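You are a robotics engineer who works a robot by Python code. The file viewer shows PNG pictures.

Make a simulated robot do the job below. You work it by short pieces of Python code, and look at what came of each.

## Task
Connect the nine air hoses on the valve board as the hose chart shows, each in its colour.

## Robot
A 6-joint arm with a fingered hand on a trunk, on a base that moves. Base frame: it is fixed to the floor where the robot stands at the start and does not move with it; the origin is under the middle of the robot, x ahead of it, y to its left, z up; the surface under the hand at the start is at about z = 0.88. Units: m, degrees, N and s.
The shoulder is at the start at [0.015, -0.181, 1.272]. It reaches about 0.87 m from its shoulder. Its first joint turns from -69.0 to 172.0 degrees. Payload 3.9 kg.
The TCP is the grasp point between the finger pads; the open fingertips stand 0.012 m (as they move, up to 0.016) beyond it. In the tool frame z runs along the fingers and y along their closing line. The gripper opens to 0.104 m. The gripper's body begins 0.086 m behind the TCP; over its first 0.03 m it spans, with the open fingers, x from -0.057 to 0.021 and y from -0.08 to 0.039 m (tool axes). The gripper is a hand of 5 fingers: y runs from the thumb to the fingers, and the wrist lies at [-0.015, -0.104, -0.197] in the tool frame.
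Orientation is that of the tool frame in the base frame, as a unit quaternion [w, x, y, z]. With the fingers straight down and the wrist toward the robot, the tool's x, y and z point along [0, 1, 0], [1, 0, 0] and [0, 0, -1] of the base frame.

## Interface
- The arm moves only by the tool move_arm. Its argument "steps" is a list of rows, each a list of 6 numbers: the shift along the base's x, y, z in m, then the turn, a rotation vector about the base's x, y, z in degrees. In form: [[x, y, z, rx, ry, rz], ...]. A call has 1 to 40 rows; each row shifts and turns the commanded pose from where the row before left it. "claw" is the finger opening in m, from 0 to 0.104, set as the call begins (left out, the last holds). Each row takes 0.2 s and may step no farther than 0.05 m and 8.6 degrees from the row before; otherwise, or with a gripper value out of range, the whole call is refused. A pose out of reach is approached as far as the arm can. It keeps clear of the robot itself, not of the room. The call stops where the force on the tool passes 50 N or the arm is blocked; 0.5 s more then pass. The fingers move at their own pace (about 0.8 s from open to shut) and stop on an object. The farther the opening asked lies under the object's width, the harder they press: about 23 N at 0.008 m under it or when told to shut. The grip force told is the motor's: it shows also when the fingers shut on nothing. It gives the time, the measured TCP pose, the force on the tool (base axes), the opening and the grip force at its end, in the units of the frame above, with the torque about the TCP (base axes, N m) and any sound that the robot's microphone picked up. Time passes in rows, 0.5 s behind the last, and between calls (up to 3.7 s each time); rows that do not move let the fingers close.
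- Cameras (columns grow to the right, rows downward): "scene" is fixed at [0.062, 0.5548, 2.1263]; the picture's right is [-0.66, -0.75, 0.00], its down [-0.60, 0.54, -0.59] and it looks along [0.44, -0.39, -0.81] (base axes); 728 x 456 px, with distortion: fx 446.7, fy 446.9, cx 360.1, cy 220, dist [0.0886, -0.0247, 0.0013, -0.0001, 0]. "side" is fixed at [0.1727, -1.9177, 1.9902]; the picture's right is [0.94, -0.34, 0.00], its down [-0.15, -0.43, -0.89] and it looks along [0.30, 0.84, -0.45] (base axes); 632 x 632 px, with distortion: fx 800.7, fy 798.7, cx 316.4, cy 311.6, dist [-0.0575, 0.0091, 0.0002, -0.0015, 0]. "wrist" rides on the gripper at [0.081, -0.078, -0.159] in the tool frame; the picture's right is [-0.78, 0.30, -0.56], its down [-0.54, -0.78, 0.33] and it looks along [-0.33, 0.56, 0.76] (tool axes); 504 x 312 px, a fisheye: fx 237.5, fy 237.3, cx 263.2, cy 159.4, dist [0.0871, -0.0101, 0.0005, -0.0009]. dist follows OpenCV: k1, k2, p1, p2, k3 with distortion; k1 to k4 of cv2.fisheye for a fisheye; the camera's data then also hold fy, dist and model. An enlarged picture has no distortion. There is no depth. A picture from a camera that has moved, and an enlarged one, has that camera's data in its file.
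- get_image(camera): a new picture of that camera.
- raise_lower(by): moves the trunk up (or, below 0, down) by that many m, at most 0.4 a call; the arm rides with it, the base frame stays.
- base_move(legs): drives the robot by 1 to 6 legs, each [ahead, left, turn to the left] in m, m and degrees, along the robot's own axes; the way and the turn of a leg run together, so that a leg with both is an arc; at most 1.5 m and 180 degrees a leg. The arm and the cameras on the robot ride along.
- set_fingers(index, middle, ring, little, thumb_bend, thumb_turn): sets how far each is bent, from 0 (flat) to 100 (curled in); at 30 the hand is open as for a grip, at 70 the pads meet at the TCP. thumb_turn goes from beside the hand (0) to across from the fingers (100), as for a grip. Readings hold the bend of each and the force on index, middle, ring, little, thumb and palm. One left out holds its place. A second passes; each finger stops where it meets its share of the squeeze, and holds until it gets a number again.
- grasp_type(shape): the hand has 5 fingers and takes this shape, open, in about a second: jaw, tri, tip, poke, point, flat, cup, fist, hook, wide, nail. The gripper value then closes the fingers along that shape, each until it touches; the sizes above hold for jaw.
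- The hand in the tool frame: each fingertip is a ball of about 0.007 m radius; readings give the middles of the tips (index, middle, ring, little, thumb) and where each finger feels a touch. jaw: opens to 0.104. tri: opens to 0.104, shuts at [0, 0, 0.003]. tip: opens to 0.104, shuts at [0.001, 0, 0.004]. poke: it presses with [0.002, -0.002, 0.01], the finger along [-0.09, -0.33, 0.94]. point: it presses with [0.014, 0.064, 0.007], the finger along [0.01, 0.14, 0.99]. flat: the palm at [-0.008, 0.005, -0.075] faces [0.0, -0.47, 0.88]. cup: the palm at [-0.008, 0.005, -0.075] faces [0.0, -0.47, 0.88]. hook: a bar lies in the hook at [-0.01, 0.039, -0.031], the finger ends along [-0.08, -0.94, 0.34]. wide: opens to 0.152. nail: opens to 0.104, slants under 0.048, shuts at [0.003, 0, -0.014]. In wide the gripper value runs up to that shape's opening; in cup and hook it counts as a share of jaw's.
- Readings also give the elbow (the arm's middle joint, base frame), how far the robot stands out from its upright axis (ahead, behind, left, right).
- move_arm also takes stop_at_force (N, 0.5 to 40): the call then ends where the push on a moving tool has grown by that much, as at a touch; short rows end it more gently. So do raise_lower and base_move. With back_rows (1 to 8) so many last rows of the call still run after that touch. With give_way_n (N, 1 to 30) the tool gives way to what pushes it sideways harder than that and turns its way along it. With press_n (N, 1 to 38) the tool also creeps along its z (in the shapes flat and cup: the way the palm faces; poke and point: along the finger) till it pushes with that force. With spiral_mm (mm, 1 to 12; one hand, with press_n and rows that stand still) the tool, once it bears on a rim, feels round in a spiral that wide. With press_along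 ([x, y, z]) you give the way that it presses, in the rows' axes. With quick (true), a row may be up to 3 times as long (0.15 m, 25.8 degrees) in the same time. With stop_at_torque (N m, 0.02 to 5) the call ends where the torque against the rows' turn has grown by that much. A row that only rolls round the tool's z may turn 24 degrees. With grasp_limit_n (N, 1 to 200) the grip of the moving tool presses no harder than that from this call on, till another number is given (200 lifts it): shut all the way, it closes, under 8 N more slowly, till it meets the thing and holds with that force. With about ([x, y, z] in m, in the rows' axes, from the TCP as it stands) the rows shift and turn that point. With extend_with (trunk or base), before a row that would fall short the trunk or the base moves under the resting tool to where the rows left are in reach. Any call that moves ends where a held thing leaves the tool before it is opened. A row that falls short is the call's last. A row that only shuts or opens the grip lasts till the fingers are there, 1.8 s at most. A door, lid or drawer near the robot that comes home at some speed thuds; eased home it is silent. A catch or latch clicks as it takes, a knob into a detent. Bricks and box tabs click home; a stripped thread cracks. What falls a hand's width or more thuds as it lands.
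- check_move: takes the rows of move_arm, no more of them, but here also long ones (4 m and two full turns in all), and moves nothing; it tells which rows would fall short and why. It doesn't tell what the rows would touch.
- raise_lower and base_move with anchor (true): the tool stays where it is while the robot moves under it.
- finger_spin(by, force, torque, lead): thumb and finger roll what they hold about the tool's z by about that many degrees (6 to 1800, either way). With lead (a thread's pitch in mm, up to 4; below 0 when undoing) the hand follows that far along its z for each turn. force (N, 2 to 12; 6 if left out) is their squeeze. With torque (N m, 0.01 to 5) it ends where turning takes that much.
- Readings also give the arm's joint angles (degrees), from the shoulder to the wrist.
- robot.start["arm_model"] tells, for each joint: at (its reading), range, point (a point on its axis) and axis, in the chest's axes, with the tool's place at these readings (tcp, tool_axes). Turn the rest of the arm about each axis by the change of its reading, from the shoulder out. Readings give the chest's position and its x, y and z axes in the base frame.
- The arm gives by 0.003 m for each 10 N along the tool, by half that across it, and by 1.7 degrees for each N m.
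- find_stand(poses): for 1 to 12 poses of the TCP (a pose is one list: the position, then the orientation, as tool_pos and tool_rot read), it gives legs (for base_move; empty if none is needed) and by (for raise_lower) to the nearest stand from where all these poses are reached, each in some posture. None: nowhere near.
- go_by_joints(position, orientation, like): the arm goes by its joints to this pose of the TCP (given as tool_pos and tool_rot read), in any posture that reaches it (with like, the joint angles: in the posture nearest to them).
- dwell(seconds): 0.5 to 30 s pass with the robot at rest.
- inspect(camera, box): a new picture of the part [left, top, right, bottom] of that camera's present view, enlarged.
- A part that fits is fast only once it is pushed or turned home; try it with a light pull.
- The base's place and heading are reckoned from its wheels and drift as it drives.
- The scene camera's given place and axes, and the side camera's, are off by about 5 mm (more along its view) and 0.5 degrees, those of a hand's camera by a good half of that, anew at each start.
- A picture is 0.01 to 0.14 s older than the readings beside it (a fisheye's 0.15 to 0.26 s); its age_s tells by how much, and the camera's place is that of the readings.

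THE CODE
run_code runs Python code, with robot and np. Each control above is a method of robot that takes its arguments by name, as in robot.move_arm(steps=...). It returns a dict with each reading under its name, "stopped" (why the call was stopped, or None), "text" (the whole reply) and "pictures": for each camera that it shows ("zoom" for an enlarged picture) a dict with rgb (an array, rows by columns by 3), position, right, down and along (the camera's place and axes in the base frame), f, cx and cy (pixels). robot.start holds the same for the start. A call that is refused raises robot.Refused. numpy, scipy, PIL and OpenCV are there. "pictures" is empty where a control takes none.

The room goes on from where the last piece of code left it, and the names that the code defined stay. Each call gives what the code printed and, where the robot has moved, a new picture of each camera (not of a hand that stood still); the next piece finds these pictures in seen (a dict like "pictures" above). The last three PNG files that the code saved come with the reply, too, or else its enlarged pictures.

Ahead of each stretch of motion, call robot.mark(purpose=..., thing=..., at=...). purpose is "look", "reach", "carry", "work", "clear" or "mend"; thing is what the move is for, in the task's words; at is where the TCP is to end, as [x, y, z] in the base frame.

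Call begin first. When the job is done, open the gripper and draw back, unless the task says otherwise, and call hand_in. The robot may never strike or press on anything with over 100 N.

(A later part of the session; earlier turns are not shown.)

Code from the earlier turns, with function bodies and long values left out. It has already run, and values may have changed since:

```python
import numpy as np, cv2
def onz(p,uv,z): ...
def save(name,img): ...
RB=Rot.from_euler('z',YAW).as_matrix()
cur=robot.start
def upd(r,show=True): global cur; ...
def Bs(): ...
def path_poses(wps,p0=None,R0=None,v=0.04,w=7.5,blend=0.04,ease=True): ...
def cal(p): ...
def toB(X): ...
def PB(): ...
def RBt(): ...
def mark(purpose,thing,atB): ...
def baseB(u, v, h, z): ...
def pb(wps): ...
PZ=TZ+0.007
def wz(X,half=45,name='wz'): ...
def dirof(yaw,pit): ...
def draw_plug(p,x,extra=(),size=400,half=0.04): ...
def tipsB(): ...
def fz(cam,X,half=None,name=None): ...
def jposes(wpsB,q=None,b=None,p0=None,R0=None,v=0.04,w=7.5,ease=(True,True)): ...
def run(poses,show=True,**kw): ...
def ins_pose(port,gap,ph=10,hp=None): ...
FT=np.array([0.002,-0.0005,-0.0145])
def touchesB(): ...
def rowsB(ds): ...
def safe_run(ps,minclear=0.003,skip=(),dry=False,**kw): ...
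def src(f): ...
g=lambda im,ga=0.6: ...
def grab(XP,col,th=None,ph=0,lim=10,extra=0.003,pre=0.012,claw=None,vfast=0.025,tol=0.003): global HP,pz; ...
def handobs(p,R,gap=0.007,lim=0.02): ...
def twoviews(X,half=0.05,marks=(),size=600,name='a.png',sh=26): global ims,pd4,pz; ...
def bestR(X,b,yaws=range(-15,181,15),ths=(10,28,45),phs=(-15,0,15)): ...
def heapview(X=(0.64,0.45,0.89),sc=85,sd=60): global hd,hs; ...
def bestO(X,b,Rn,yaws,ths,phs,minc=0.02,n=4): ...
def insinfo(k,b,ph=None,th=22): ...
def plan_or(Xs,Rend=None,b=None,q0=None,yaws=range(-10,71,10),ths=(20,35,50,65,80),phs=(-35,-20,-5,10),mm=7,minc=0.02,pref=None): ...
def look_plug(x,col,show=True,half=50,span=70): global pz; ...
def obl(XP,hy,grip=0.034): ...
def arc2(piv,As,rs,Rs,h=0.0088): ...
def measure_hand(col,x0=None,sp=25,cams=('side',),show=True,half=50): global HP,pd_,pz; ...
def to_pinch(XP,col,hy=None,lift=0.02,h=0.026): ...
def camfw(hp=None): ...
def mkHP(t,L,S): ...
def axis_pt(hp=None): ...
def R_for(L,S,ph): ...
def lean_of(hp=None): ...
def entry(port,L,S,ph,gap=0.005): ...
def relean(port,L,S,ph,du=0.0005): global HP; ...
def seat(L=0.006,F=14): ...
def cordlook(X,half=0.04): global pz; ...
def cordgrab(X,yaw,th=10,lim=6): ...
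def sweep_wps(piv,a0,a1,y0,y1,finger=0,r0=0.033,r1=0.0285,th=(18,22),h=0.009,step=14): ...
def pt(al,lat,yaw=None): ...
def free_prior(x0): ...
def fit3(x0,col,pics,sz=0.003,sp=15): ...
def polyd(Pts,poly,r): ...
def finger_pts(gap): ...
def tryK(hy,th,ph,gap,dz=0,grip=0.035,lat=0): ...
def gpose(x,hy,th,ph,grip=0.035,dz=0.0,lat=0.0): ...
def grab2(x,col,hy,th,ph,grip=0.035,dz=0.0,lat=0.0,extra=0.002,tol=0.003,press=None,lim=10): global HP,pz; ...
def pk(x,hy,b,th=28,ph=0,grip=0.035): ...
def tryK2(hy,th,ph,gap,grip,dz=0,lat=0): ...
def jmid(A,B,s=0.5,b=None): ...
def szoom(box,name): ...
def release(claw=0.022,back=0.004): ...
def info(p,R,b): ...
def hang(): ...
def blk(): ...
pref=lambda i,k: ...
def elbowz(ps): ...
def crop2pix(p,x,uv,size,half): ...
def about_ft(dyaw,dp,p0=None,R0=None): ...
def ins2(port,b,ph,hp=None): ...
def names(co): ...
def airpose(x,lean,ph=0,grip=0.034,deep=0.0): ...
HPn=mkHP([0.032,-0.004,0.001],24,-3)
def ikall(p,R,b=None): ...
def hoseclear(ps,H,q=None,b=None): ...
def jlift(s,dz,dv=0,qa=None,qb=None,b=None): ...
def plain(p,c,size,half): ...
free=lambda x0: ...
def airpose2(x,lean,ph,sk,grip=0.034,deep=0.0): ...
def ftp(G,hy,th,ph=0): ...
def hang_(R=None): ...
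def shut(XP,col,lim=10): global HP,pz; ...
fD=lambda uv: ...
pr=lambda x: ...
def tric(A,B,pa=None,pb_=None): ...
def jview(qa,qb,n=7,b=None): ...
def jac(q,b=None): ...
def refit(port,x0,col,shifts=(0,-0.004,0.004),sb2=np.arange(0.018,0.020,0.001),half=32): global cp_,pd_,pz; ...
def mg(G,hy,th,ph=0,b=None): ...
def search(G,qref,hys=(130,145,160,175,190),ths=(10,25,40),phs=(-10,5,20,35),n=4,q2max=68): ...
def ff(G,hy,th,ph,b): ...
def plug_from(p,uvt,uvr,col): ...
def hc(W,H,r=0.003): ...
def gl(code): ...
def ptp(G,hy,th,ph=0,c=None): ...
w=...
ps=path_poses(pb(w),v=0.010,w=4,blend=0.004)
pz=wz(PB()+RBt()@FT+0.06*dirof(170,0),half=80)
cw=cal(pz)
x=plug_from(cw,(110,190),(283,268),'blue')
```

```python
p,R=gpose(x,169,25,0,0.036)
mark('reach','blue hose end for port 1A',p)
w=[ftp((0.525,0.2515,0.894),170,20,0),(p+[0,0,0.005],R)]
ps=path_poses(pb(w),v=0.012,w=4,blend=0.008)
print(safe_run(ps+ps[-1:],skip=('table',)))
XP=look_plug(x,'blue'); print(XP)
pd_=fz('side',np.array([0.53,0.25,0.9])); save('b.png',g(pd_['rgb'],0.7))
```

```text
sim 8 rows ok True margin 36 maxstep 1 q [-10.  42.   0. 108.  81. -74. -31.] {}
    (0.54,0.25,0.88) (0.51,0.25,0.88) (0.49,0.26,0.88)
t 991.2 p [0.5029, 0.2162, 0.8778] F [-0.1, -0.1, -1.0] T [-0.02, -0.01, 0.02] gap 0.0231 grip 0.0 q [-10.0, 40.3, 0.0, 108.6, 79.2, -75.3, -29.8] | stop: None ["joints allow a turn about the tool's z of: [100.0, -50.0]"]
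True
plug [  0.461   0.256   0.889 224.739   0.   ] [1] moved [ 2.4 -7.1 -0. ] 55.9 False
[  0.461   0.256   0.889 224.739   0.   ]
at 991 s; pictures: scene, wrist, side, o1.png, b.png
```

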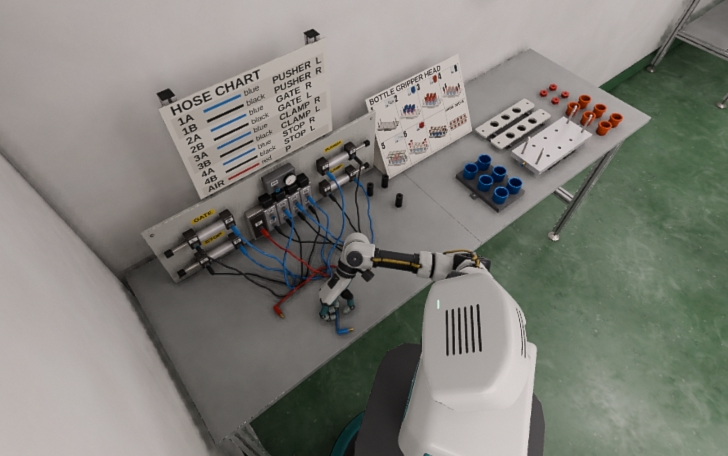

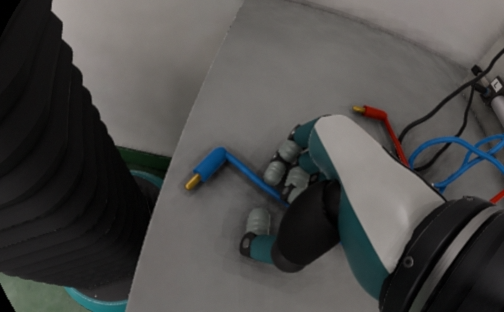

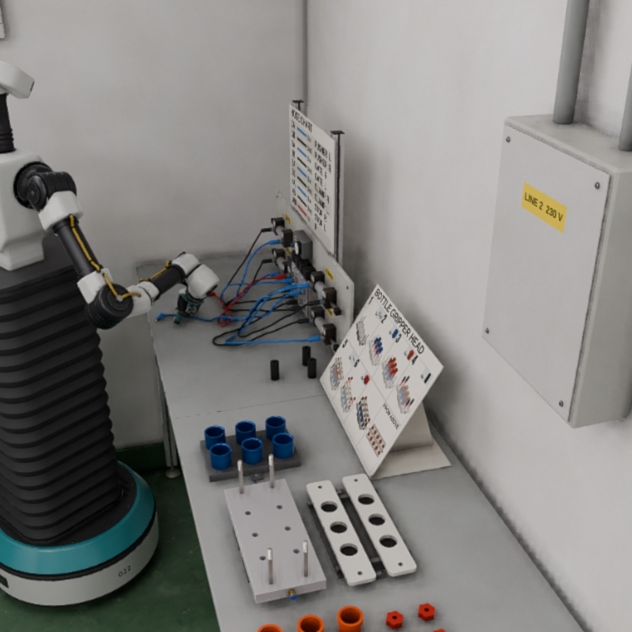

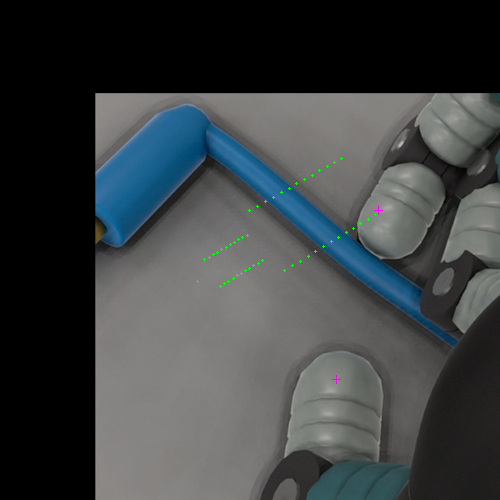

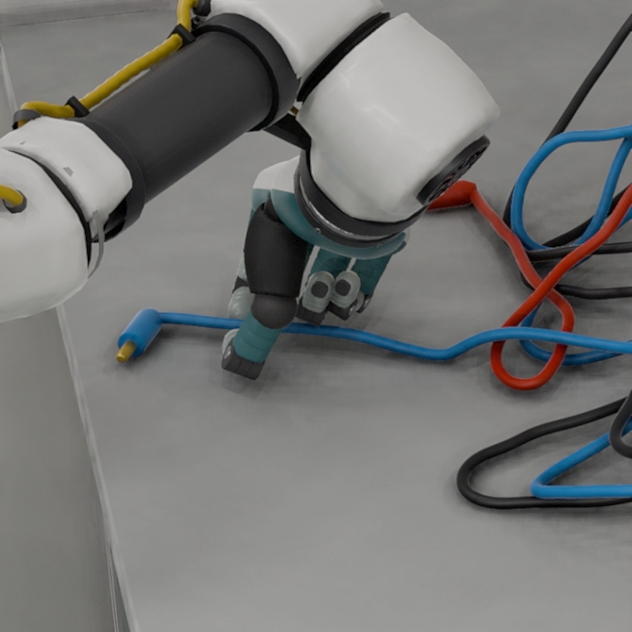

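```python
mark('mend','blue hose end (draw its plug straight)',ftp((0.552,0.252,0.892),171,12,0)[0])
G=PB()+RBt()@FT; print(G)
run(path_poses(pb([ftp((0.494,0.259,0.891),167,20,0)]),v=0.01,w=4,ease=False))
upd(robot.move_arm(steps=[[0]*6]*4,claw=0.0,grasp_limit_n=14))
pz=wz(PB()+RBt()@FT+0.03*dirof(170,0),half=70); save('c.png',g(pz['rgb'],0.7))
```

```text
[0.492 0.257 0.893]
t 991.9 p [0.5073, 0.2172, 0.8757] F [0.1, -0.1, 0.1] T [-0.04, -0.03, 0.02] gap 0.0231 grip 0.2 q [-12.4, 39.9, 0.0, 111.8, 73.6, -71.4, -27.9] | stop: None ["joints allow a turn about the tool's z of: [90.0, -60.0]"]
t 994.0 p [0.5072, 0.2172, 0.8755] F [0.3, 0.1, -0.2] T [0.01, 0.01, 0.01] gap 0.0011 grip 7.5 q [-12.4, 39.8, 0.0, 111.8, 73.7, -71.4, -27.9] | stop: None ['mean force: [-0.14, 0.23, 0.05]', "joints allow a turn about the tool's z of: [90.0, -60.0]"]
at 994 s; pictures: scene, wrist, side, c.png
```

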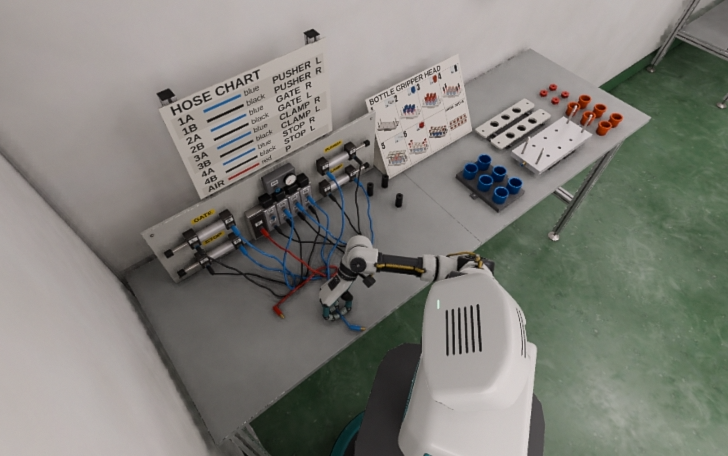

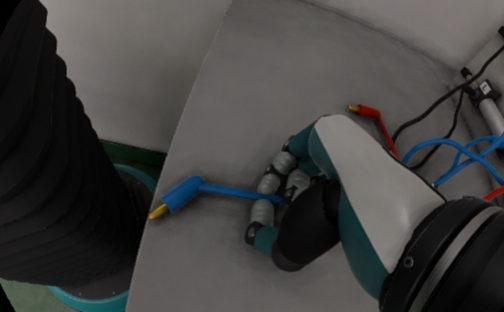

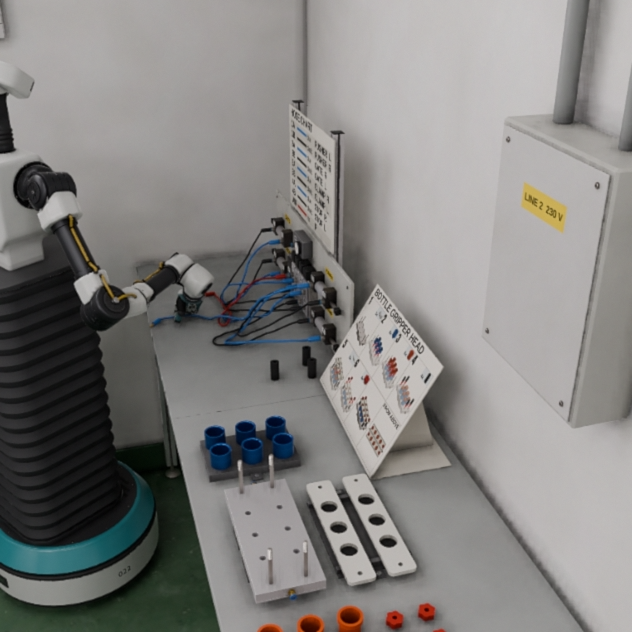

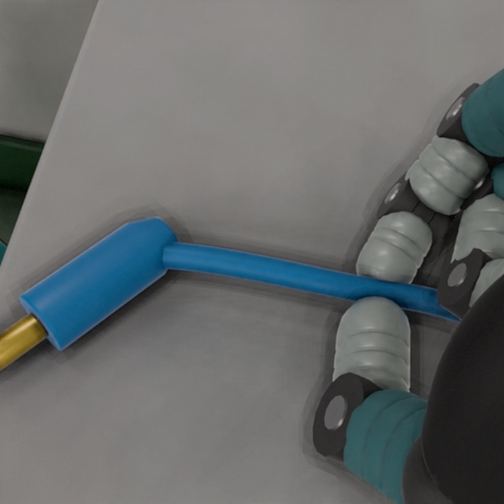

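```python
w=[ftp((0.52,0.243,0.893),163,13,0),ftp((0.572,0.212,0.894),158,9,0)]
a=path_poses(pb(w),v=0.018,w=4,blend=0.008)
b=path_poses(pb([ftp((0.552,0.224,0.892),158,9,0)]),p0=a[-1][0],R0=a[-1][1],v=0.01,ease=False)
ps=a+a[-1:]*2+b
print(safe_run(ps+ps[-1:],skip=('table',)))
heapview((0.54,0.24,0.92),sc=70,sd=55)
pz=wz(PB()+RBt()@FT+0.04*dirof(160,0),half=80); save('c.png',g(pz['rgb'],0.7))
```

```text
sim 13 rows ok True margin 31 maxstep 4 q [-17.  48.   0. 112.  68. -56. -24.] {}
    (0.50,0.26,0.88) (0.54,0.23,0.88) (0.57,0.21,0.88) (0.57,0.22,0.88) (0.55,0.22,0.88)
t 997.7 p [0.5611, 0.177, 0.8763] F [0.2, -0.8, -0.2] T [-0.02, 0.0, 0.01] gap 0.0 grip 14.2 q [-16.3, 46.2, 0.0, 112.2, 65.4, -57.7, -22.7] | stop: None ["joints allow a turn about the tool's z of: [140.0, -70.0]"]
True
at 998 s; pictures: scene, wrist, side, a.png, b.png, c.png
```

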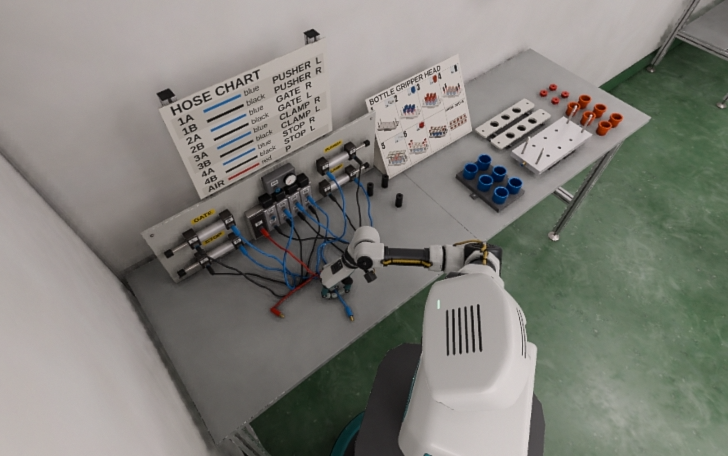

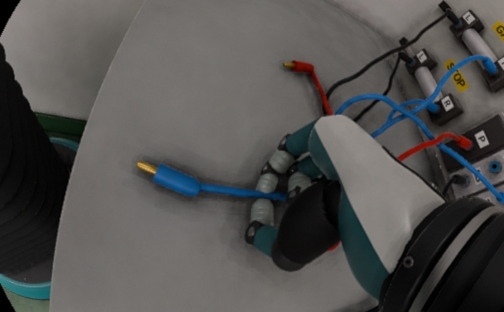

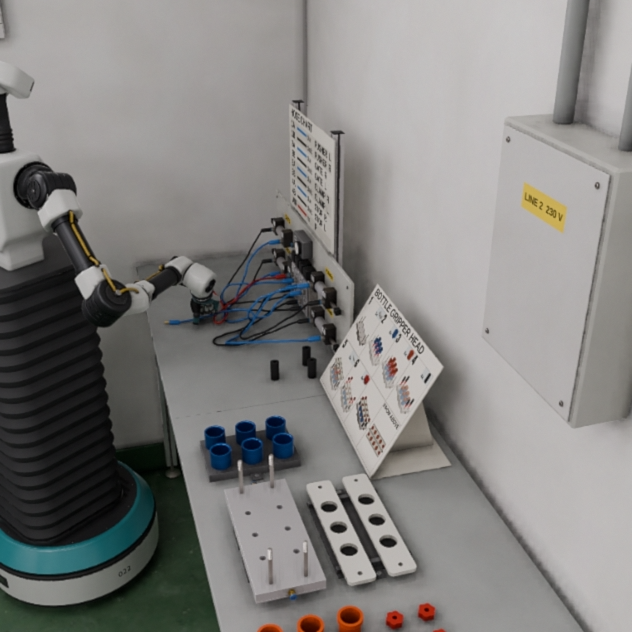

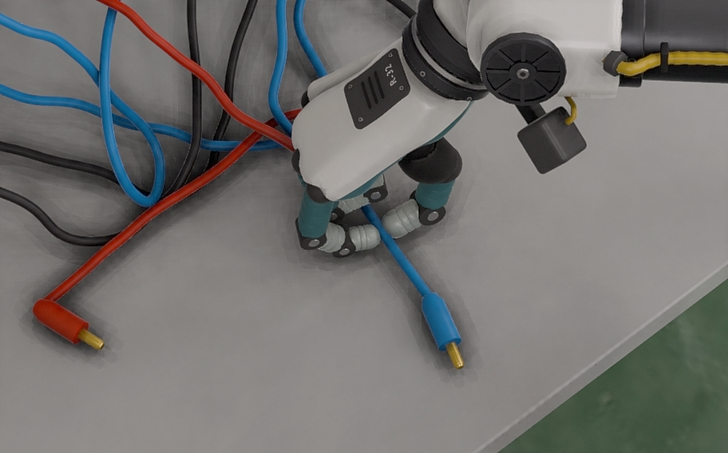

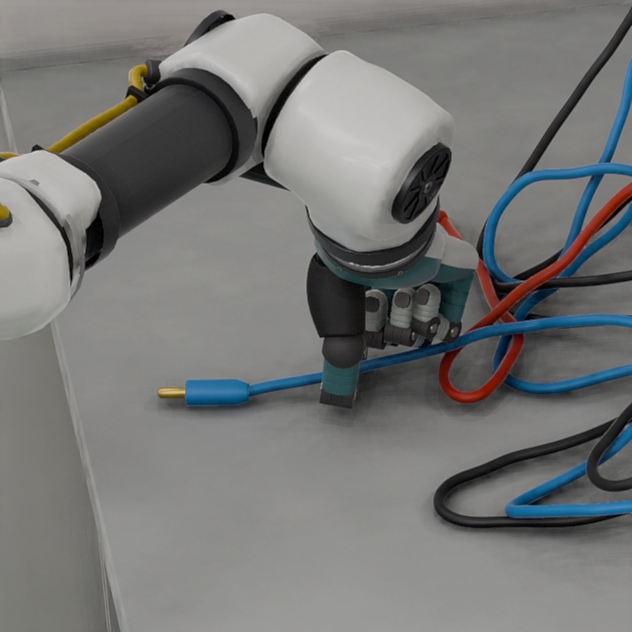

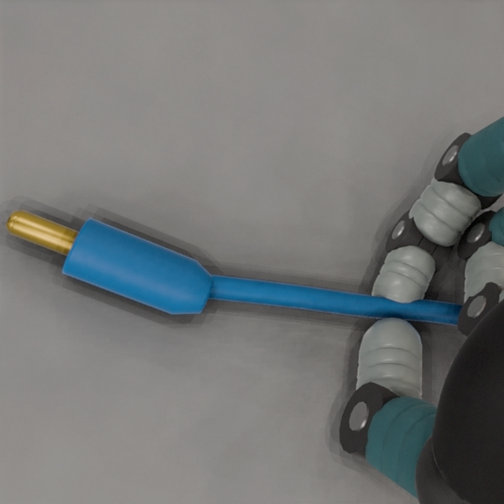

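```python
mark('clear','let go of the blue cord',PB()+[0,0,0.04])
upd(robot.move_arm(steps=rowsB([[0,0,0]]*1),claw=0.024))
run(path_poses(pb([(PB()+[0,0.0,0.038],RBt())]),v=0.012,ease=False)+[])
heapview((0.54,0.24,0.92),sc=70,sd=55)
pz=wz(np.array([0.49,0.24,0.889]),half=80); save('c.png',g(pz['rgb'],0.7))
```

```text
t 998.8 p [0.5614, 0.1769, 0.8763] F [-0.7, 0.0, 0.0] T [0.02, -0.01, -0.02] gap 0.0248 grip 0.2 q [-16.3, 46.3, 0.0, 112.2, 65.4, -57.7, -22.7] | stop: None ['mean force: [-0.24, -0.08, 0.42]', "joints allow a turn about the tool's z of: [140.0, -70.0]"]
t 1000.0 p [0.5634, 0.1762, 0.914] F [0.4, 0.0, -0.5] T [0.04, -0.02, 0.0] gap 0.0247 grip 0.0 q [-19.0, 55.3, 0.0, 117.7, 68.8, -53.9, -15.8] | stop: None ["joints allow a turn about the tool's z of: [130.0, -70.0]"]
at 1000 s; pictures: scene, wrist, side, a.png, b.png, c.png
```

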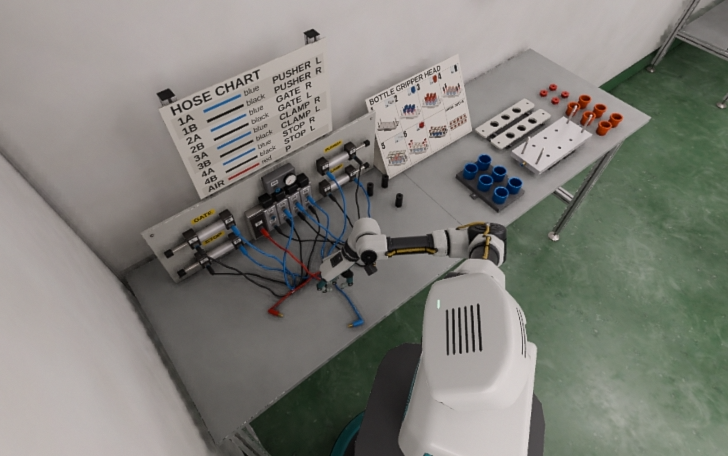

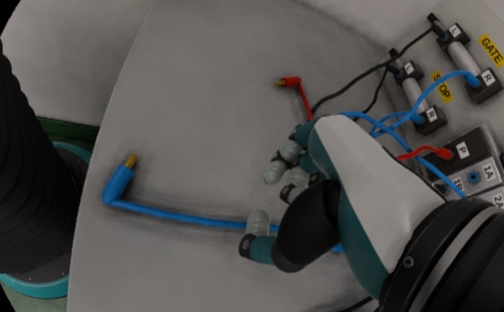

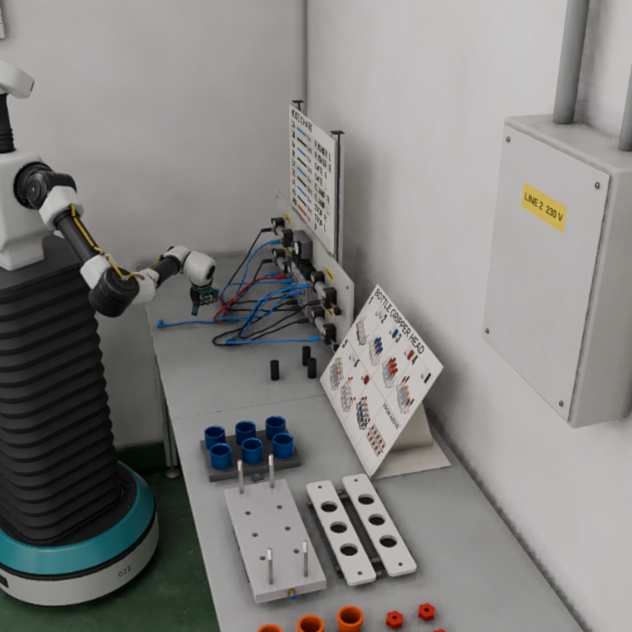

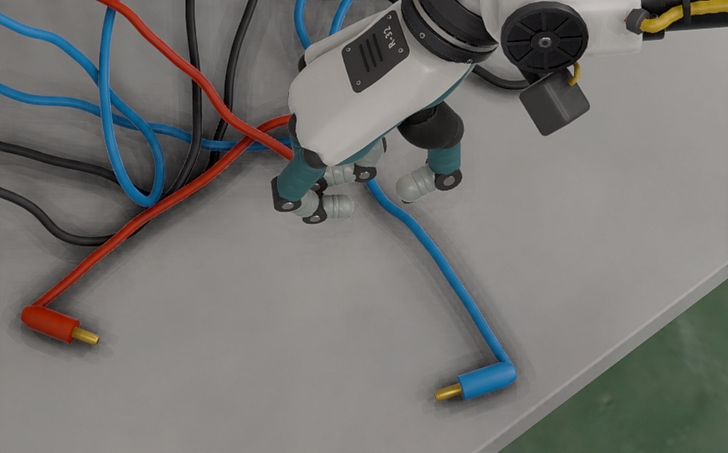

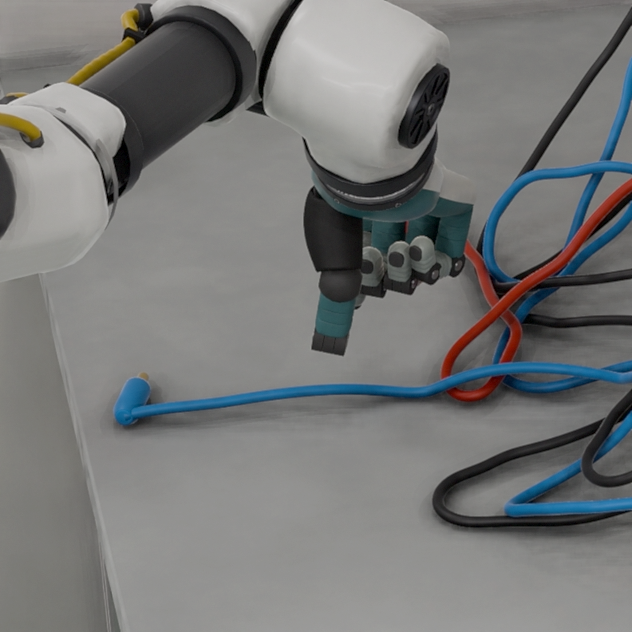

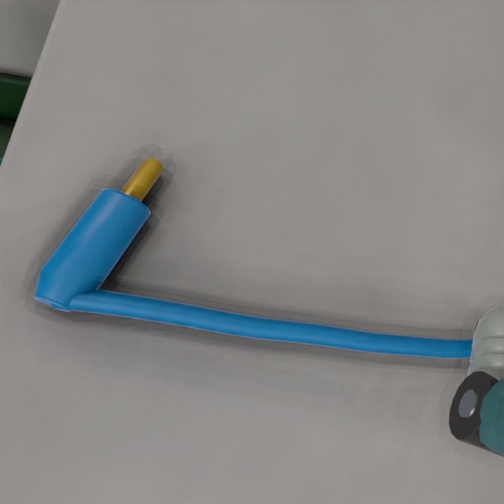

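```python
cw=cal(pz); x=plug_from(cw,(155,160),(52,302),'blue'); print(x, onz(cw,(52,302),PZ))
save('o1.png',draw_plug(cw,x,size=500,half=0.04))
print([onz(cw,a,0.887).round(4) for a in [(100,302),(200,318),(300,333),(400,345)]])
print('edge',[onz(cw,a,0.882).round(4) for a in [(60,2),(30,95),(2,185)]])
print('here',[(hy,pk(x,hy,Bs(),th=26,grip=0.033)) for hy in (75,85,95,105)])
for bb in [(0.04,0.31,33),(0.0,0.31,33),(0.03,0.28,28),(0.0,0.26,33),(0.03,0.25,20),(0.04,0.34,25),(0.085,0.36,20),(0.085,0.31,15),(0.04,0.31,15),(0.085,0.40,25)]:
    b=baseB(*bb,1.346)
    print(bb,[(hy,pk(x,hy,b,th=26,grip=0.033)) for hy in (75,85,95)],'1A',[ins2('1A',b,ph) for ph in (0,10)])
```

```text
[ 0.448  0.26   0.889 71.1   -0.099] [0.432 0.215 0.889]
[array([0.443, 0.216, 0.887]), array([0.468, 0.213, 0.887]), array([0.496, 0.21 , 0.887]), array([0.527, 0.208, 0.887])]
edge [array([0.41 , 0.315, 0.882]), array([0.411, 0.279, 0.882]), array([0.412, 0.249, 0.882])]
here [(75, (17, -30, 127)), (85, (16, -6, 128)), (95, (15, 19, 129)), (105, (15, 42, 129))]
(0.04, 0.31, 33) [(75, (20, 5, 124)), (85, (19, 27, 125)), (95, (19, 50, 125))] 1A [[None, (45, 24)], [None, (54, 22)]]
(0.0, 0.31, 33) [(75, (24, 37, 120)), (85, (23, 58, 121)), (95, (24, 80, 120))] 1A [[None, (17, 15)], [None, (33, 31)]]
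(0.03, 0.28, 28) [(75, (22, -53, 122)), (85, (21, -12, 123)), (95, (21, 29, 123))] 1A [[None, None], [None, (35, 26)]]
(0.0, 0.26, 33) [(75, (25, -25, 119)), (85, (24, 13, 120)), (95, (23, 48, 121))] 1A [[None, None], [None, None]]
(0.03, 0.25, 20) [(75, (6, -141, 117)), (85, (13, -106, 119)), (95, (19, -69, 120))] 1A [[None, None], [None, None]]
(0.04, 0.34, 25) [(75, (20, 13, 124)), (85, (20, 36, 124)), (95, (20, 59, 124))] 1A [[None, (36, 26)], [None, (46, 28)]]
(0.085, 0.36, 20) [(75, (17, -7, 127)), (85, (16, 15, 128)), (95, (17, 39, 127))] 1A [[None, (52, 21)], [(29, 25), (59, 23)]]
(0.085, 0.31, 15) [(75, (10, -119, 126)), (85, (17, -76, 127)), (95, (17, -32, 127))] 1A [[None, (35, 12)], [None, (45, 13)]]
(0.04, 0.31, 15) [(75, (15, -92, 121)), (85, (22, -53, 121)), (95, (23, -15, 121))] 1A [[None, None], [None, None]]
(0.085, 0.4, 25) [(75, (17, 49, 124)), (85, (15, 76, 123)), (95, (14, 100, 122))] 1A [[(37, 32), (63, 22)], [(45, 31), (69, 20)]]
at 1000 s; pictures: o1.png
```

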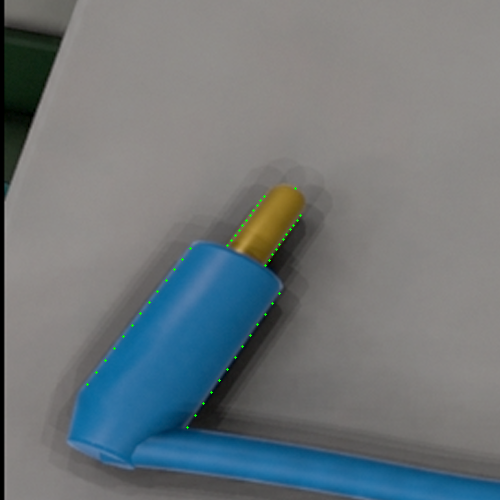

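```python
for hy in (85,90):
  for th,ph in ((26,0),(26,-6),(22,0),(28,5)):
    p,R=gpose(x,hy,th,ph,0.0345); print(hy,th,ph,ikall(p,R),ikall(p+[0,0,0.022],R))
p,R=gpose(x,89,26,0,0.0345)
w=[ftp((0.49,0.235,0.93),122,20,0),(p+[0,0,0.022],R)]
ps=jposes(w); safe_run(ps,skip=('table',),dry=True)
print([ (toB(p_)+RB.T@R_@FT).round(3).tolist() for p_,R_ in ps])
```

```text
85 26 0 [([-44, 11, 0, 128, -8, -41, 61], 16, -5)] [([-45, 12, 0, 133, -7, -44, 62], 11, -4)]
85 26 -6 [([-45, 7, 0, 126, -16, -32, 63], 18, -12)] [([-46, 8, 0, 130, -15, -36, 62], 14, -13)]
85 22 0 [([-42, 8, 0, 129, -10, -46, 57], 15, -14)] [([-43, 9, 0, 134, -9, -49, 57], 10, -14)]
85 28 5 [([-44, 16, 0, 130, -1, -44, 64], 14, 8)] [([-45, 18, 0, 134, -1, -47, 66], 10, 8)]
90 26 0 [([-45, 15, 0, 129, -3, -39, 58], 15, 7)] [([-46, 17, 0, 133, -3, -42, 60], 11, 8)]
90 26 -6 [([-46, 12, 0, 126, -10, -31, 59], 18, 0)] [([-47, 13, 0, 130, -10, -34, 60], 14, 1)]
90 22 0 [([-43, 12, 0, 130, -5, -44, 54], 14, -2)] [([-44, 14, 0, 134, -5, -48, 55], 10, -2)]
90 28 5 [([-44, 20, 0, 130, 4, -43, 61], 14, 19)] [([-46, 23, 0, 133, 3, -45, 65], 11, 21)]
  sim 12 rows ok True margin 11 maxstep 10 q [-46.  16.   0. 133.  -4. -43.  61.] {}
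    (0.53,0.23,0.91) (0.49,0.24,0.91) (0.47,0.24,0.91) (0.44,0.23,0.90)
NOT RUN True {} every row is in reach
[[0.548, 0.223, 0.928], [0.538, 0.224, 0.925], [0.527, 0.227, 0.923], [0.515, 0.23, 0.923], [0.503, 0.234, 0.925], [0.493, 0.236, 0.928], [0.487, 0.234, 0.931], [0.476, 0.234, 0.929], [0.465, 0.233, 0.925], [0.454, 0.231, 0.921], [0.443, 0.229, 0.915], [0.437, 0.227, 0.911]]
at 1000 s; pictures: scene, wrist, side
```

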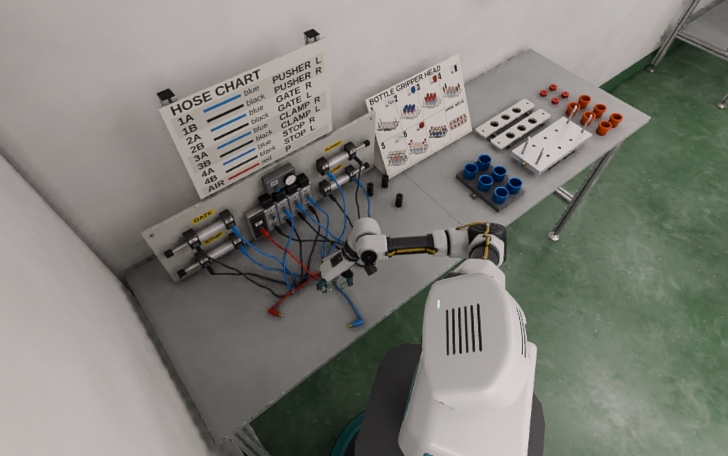

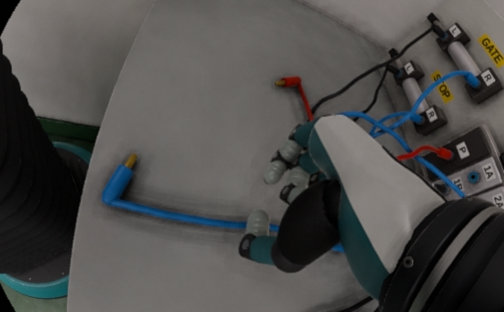

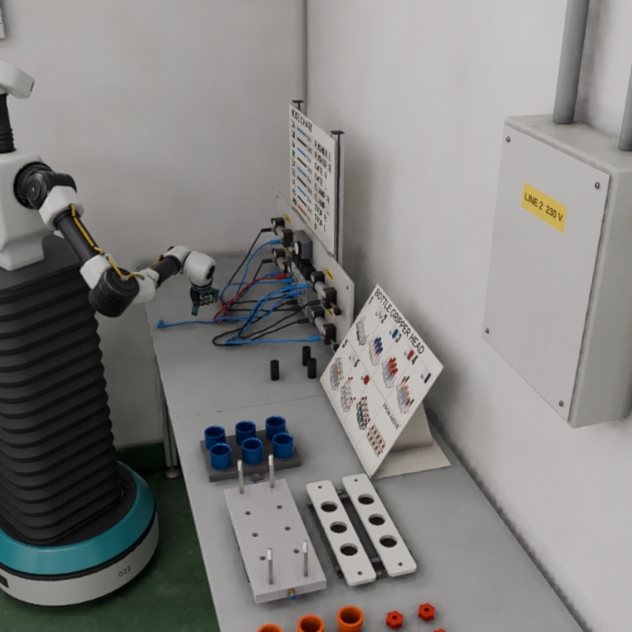

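```python
mark('reach','blue hose end for port 1A',p)
print(safe_run(ps+ps[-1:],skip=('table',),claw=0.021))
XP=look_plug(x,'blue'); print(XP); print(PB()+RBt()@FT,hang_(),Bs())
```

```text
sim 13 rows ok True margin 11 maxstep 10 q [-46.  16.   0. 133.  -4. -43.  61.] {}
    (0.55,0.22,0.91) (0.51,0.23,0.91) (0.49,0.24,0.92) (0.45,0.24,0.91) (0.44,0.23,0.90)
t 1003.0 p [0.4501, 0.1924, 0.8964] F [1.4, 1.2, -0.3] T [-0.03, 0.02, -0.03] gap 0.021 grip 0.1 q [-45.0, 14.0, 0.0, 133.1, -3.3, -44.5, 57.9] | stop: None ["joints allow a turn about the tool's z of: [20.0, -50.0]"]
True
plug [ 0.449  0.257  0.889 70.317  0.06 ] [47] moved [ 0.7 -3.4 -0.1] -0.8 True
[ 0.449  0.257  0.889 70.317  0.06 ]
[0.437 0.226 0.912] [89.2 26.1 -0.3] [0.1059, 0.2984, 27.9, 1.3445]
at 1003 s; pictures: scene, wrist, side, o1.png
```

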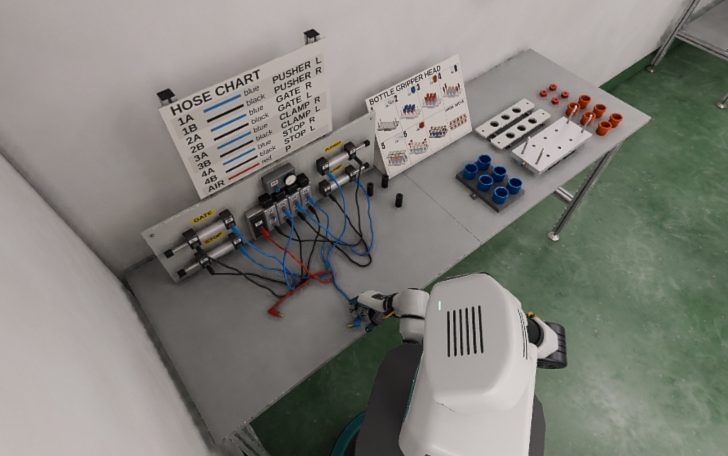

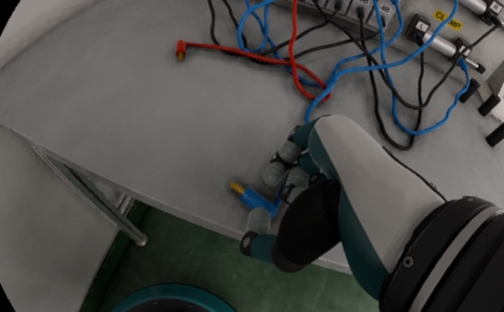

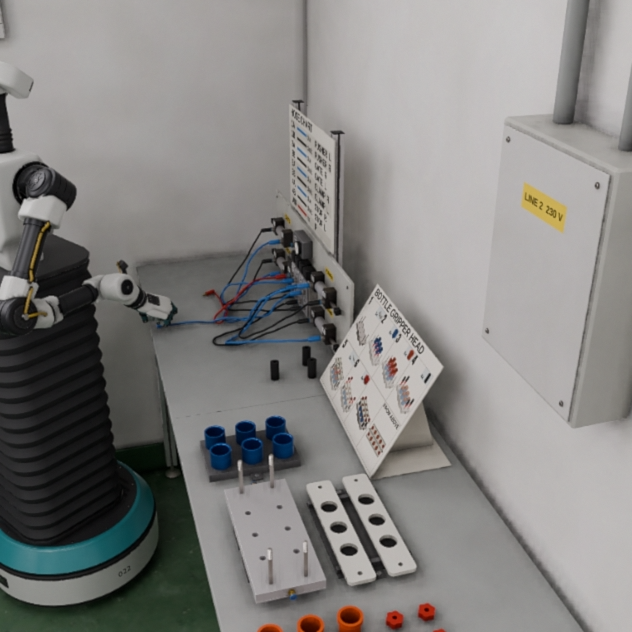

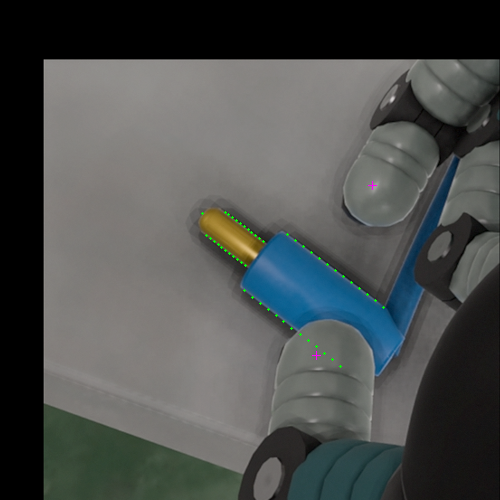

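```python
for G_,hy in [((0.44,0.225,0.915),86),((0.48,0.23,0.95),80),((0.53,0.24,0.99),65),((0.60,0.245,1.04),45),((0.70,0.25,1.05),15)]:
    print(G_,hy,ikall(*ftp(G_,hy,26,-3)))
for ph in (-10,-5,0,5):
    p,R=ins_pose('1A',-0.021,ph,hp=HPn); print(ph,ikall(p,R),handobs(p,R))
ok=grab(obl(XP,85,0.0345),'blue',th=26,extra=0.004); print(ok)
```

```text
(0.44, 0.225, 0.915) 86 [([-46, 13, 0, 132, -10, -40, 63], 12, -2)]
(0.48, 0.23, 0.95) 80 [([-39, 16, 0, 136, -11, -53, 69], 8, 4)]
(0.53, 0.24, 0.99) 65 [([-23, 7, 0, 136, -19, -72, 71], 8, -3)]
(0.6, 0.245, 1.04) 45 [([-1, 3, 0, 127, -31, -91, 77], 17, -26)]
(0.7, 0.25, 1.05) 15 [([23, 4, 0, 95, -43, -101, 100], 14, -7)]
-10 [([56, 6, 0, 22, -48, -86, 135], 20, 115)] {'valve': (19, 15), 'ports': (16, 18), 'plugs': (10, 18)}
-5 [([53, 7, 0, 30, -43, -87, 131], 28, 105)] {'valve': (19, 15), 'ports': (14, 18), 'plugs': (7, 18)}
0 [([51, 8, 0, 36, -38, -88, 129], 27, 100)] {'valve': (19, 15), 'ports': (12, 18), 'plugs': (5, 18)}
5 [([49, 9, 0, 42, -32, -89, 128], 26, 96)] {'valve': (19, 15), 'ports': (11, 18), 'plugs': (3, 20)}
t 1004.9 p [0.4517, 0.1931, 0.8734] F [0.1, 0.5, 0.4] T [0.01, 0.01, 0.04] gap 0.0213 grip 0.0 q [-43.5, 8.7, 0.0, 128.7, -7.4, -42.5, 58.9] | stop: stopped in row 5: the force on the tool changed by as much as was asked; the commanded pose now lies on the row's line, as far along as the tool got ["joints allow a turn about the tool's z of: [20.0, -60.0]", "stopped in row 5: the force on the tool changed by as much as was asked; the commanded pose now lies on the row's line, as far along as the tool got"]
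  down: err [ 1.   2.6 -0.1] tips z [0.888 0.889] []
t 1007.2 p [0.4511, 0.1934, 0.8731] F [1.0, -0.3, 3.7] T [-0.05, -0.05, 0.03] gap 0.0087 grip 10.1 q [-43.5, 8.8, 0.0, 128.5, -7.5, -42.2, 59.0] | stop: None ['mean force: [0.02, 0.41, 3.2]', 'touch: [[0.0031, 0.0081, -0.0118], -, -, -, [0.0019, -0.0069, -0.0156]]', "joints allow a turn about the tool's z of: [20.0, -60.0]"]
  closed [array([0.446, 0.228, 0.887]), None, None, None, array([0.431, 0.227, 0.889])] [12.3, 0.1, 0.1, 0.0, 9.5, 0.0] [0.89 0.89]
in hand: tip [ 0.03   0.001 -0.001] lean 25.9 skew 7.3 grip@30.0 mm, axis beyond contacts -0.8 mm, lateral -2.9
True
at 1007 s; pictures: scene, wrist, side, o1.png
```

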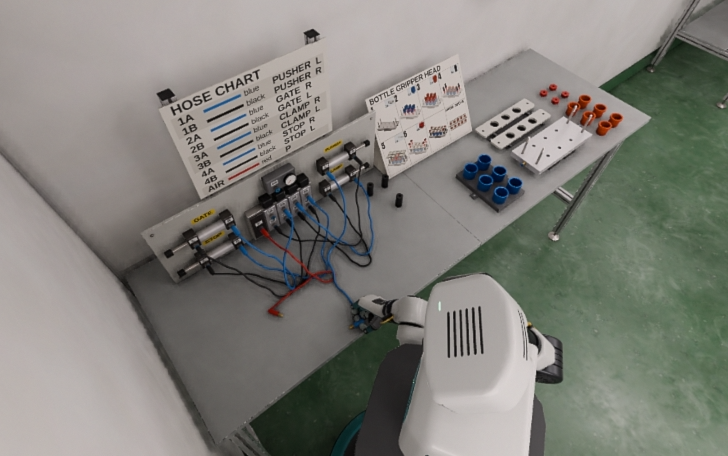

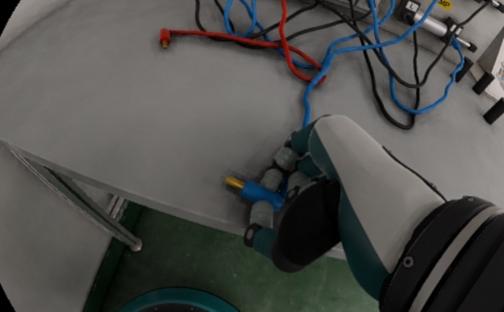

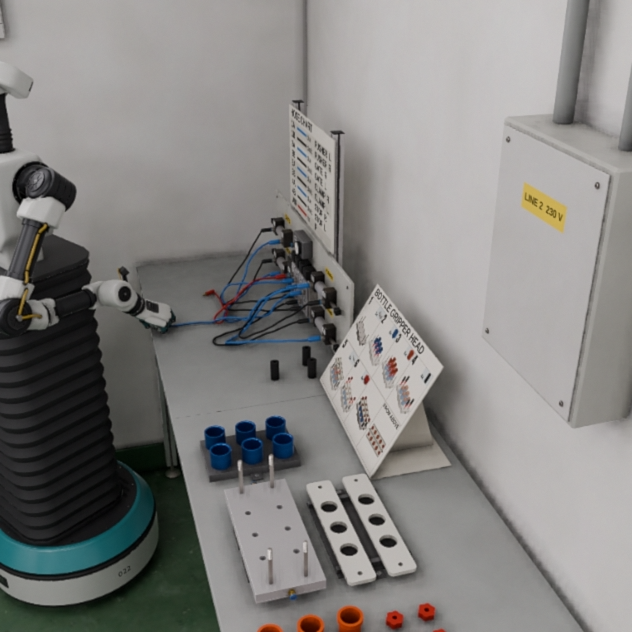

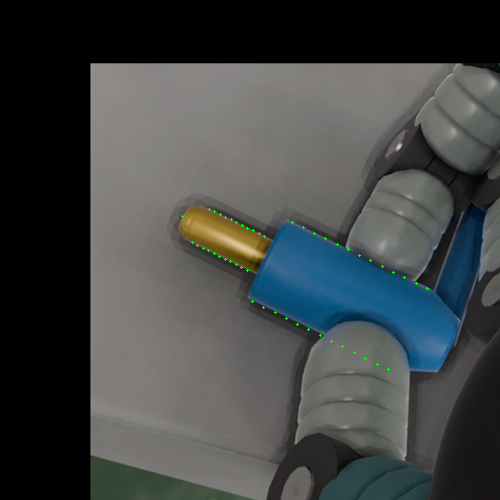

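```python
for G_,hy in [((0.49,0.23,0.95),80),((0.56,0.24,1.02),62),((0.63,0.245,1.08),45),((0.63,0.26,1.08),45),((0.70,0.25,1.10),25),((0.70,0.27,1.10),25),((0.75,0.25,1.06),10)]:
    print(G_,hy,ikall(*ftp(G_,hy,26,-3)))
mid=[ftp((0.49,0.23,0.955),80,26,-3),ftp((0.56,0.245,1.025),64,26,-3),ftp((0.63,0.26,1.08),46,26,-3)]
ps=jposes([(PB()+[0.004,0,0.02],RBt())]+mid,v=0.035)
safe_run(ps,skip=('table',),dry=True)
print([ (toB(p_)+RB.T@R_@FT).round(3).tolist() for p_,R_ in ps])
```

```text
(0.49, 0.23, 0.95) 80 [([-38, 18, 0, 135, -10, -53, 71], 9, 12)]
(0.56, 0.24, 1.02) 62 [([-16, 12, 0, 136, -17, -81, 73], 8, 20)]
(0.63, 0.245, 1.08) 45 [([7, 9, 0, 126, -26, -98, 76], 17, 3)]
(0.63, 0.26, 1.08) 45 [([9, 4, 0, 124, -30, -97, 73], 18, -21)]
(0.7, 0.25, 1.1) 25 [([24, 7, 0, 104, -37, -103, 87], 12, 9)]
(0.7, 0.27, 1.1) 25 [([26, 3, 0, 102, -41, -102, 87], 13, -1)]
(0.75, 0.25, 1.06) 10 [([32, 7, 0, 82, -41, -100, 106], 15, 30)]
  sim 10 rows ok True margin 8 maxstep 10 q [  9.   5.   0. 125. -29. -97.  73.] {}
    (0.44,0.23,0.89) (0.51,0.23,0.95) (0.57,0.25,1.02) (0.63,0.26,1.07)
NOT RUN True {} every row is in reach
[[0.44, 0.227, 0.904], [0.459, 0.227, 0.928], [0.482, 0.23, 0.949], [0.507, 0.231, 0.967], [0.531, 0.235, 0.988], [0.55, 0.241, 1.011], [0.568, 0.248, 1.036], [0.593, 0.252, 1.055], [0.618, 0.256, 1.071], [0.63, 0.26, 1.08]]
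at 1007 s; pictures: scene, wrist, side
```

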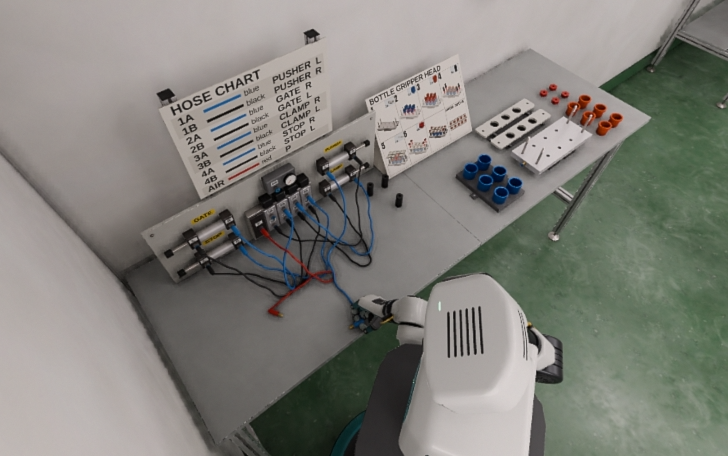

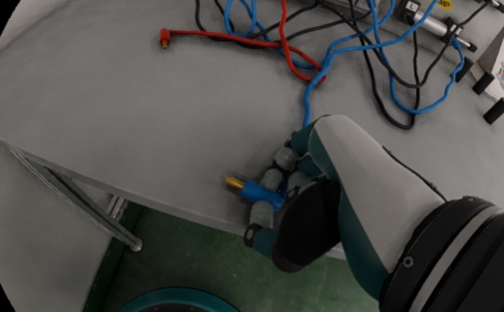

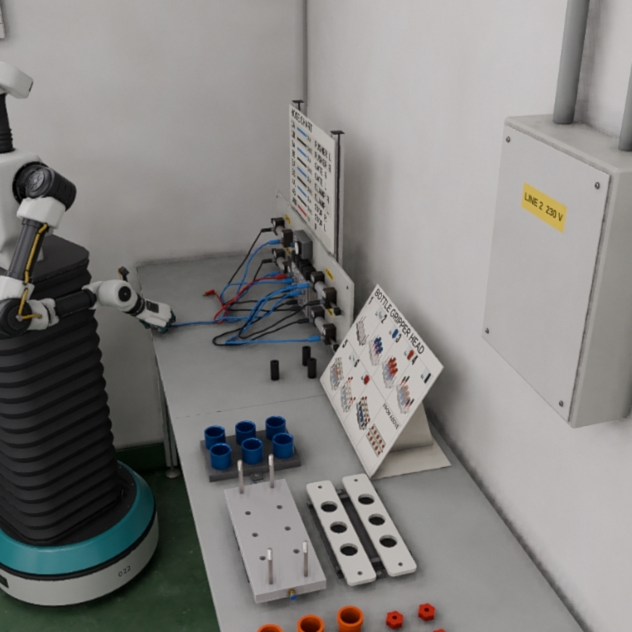

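```python
TARGET='1A'
mark('carry','blue hose end to port 1A',ins_pose('1A',0.018,-5)[0])
a=path_poses(pb([(PB()+[0.001,0,0.016],RBt())]),v=0.008,ease=False)
b=jposes(mid,p0=a[-1][0],R0=a[-1][1],v=0.03)
print(safe_run(a+b,skip=('table',)))
print(touchesB(),cur['finger forces'])
heapview((0.68,0.17,1.0),sc=85,sd=70)
pz=wz(PB()+RBt()@FT,half=60); save('c.png',g(pz['rgb'],0.7))
```

```text
sim 13 rows ok True margin 8 maxstep 9 q [  9.   5.   0. 125. -29. -97.  73.] {}
    (0.44,0.23,0.88) (0.45,0.23,0.90) (0.52,0.24,0.96) (0.57,0.25,1.02) (0.63,0.26,1.07)
t 1010.3 p [0.6492, 0.2077, 1.0635] F [0.2, 0.1, 0.2] T [-0.02, 0.0, -0.01] gap 0.0077 grip 4.9 q [8.6, 3.4, 0.0, 123.8, -29.7, -96.9, 72.2] | stop: None ['touch: [[0.0048, 0.0055, -0.0128], -, -, -, [0.0022, -0.0067, -0.0152]]', "joints allow a turn about the tool's z of: [30.0, -80.0]"]
True
[array([0.637, 0.258, 1.079]), None, None, None, array([0.626, 0.264, 1.079])] [4.9, 0.0, 0.0, 0.0, 5.0, 0.0]
at 1010 s; pictures: scene, wrist, side, a.png, b.png, c.png
```

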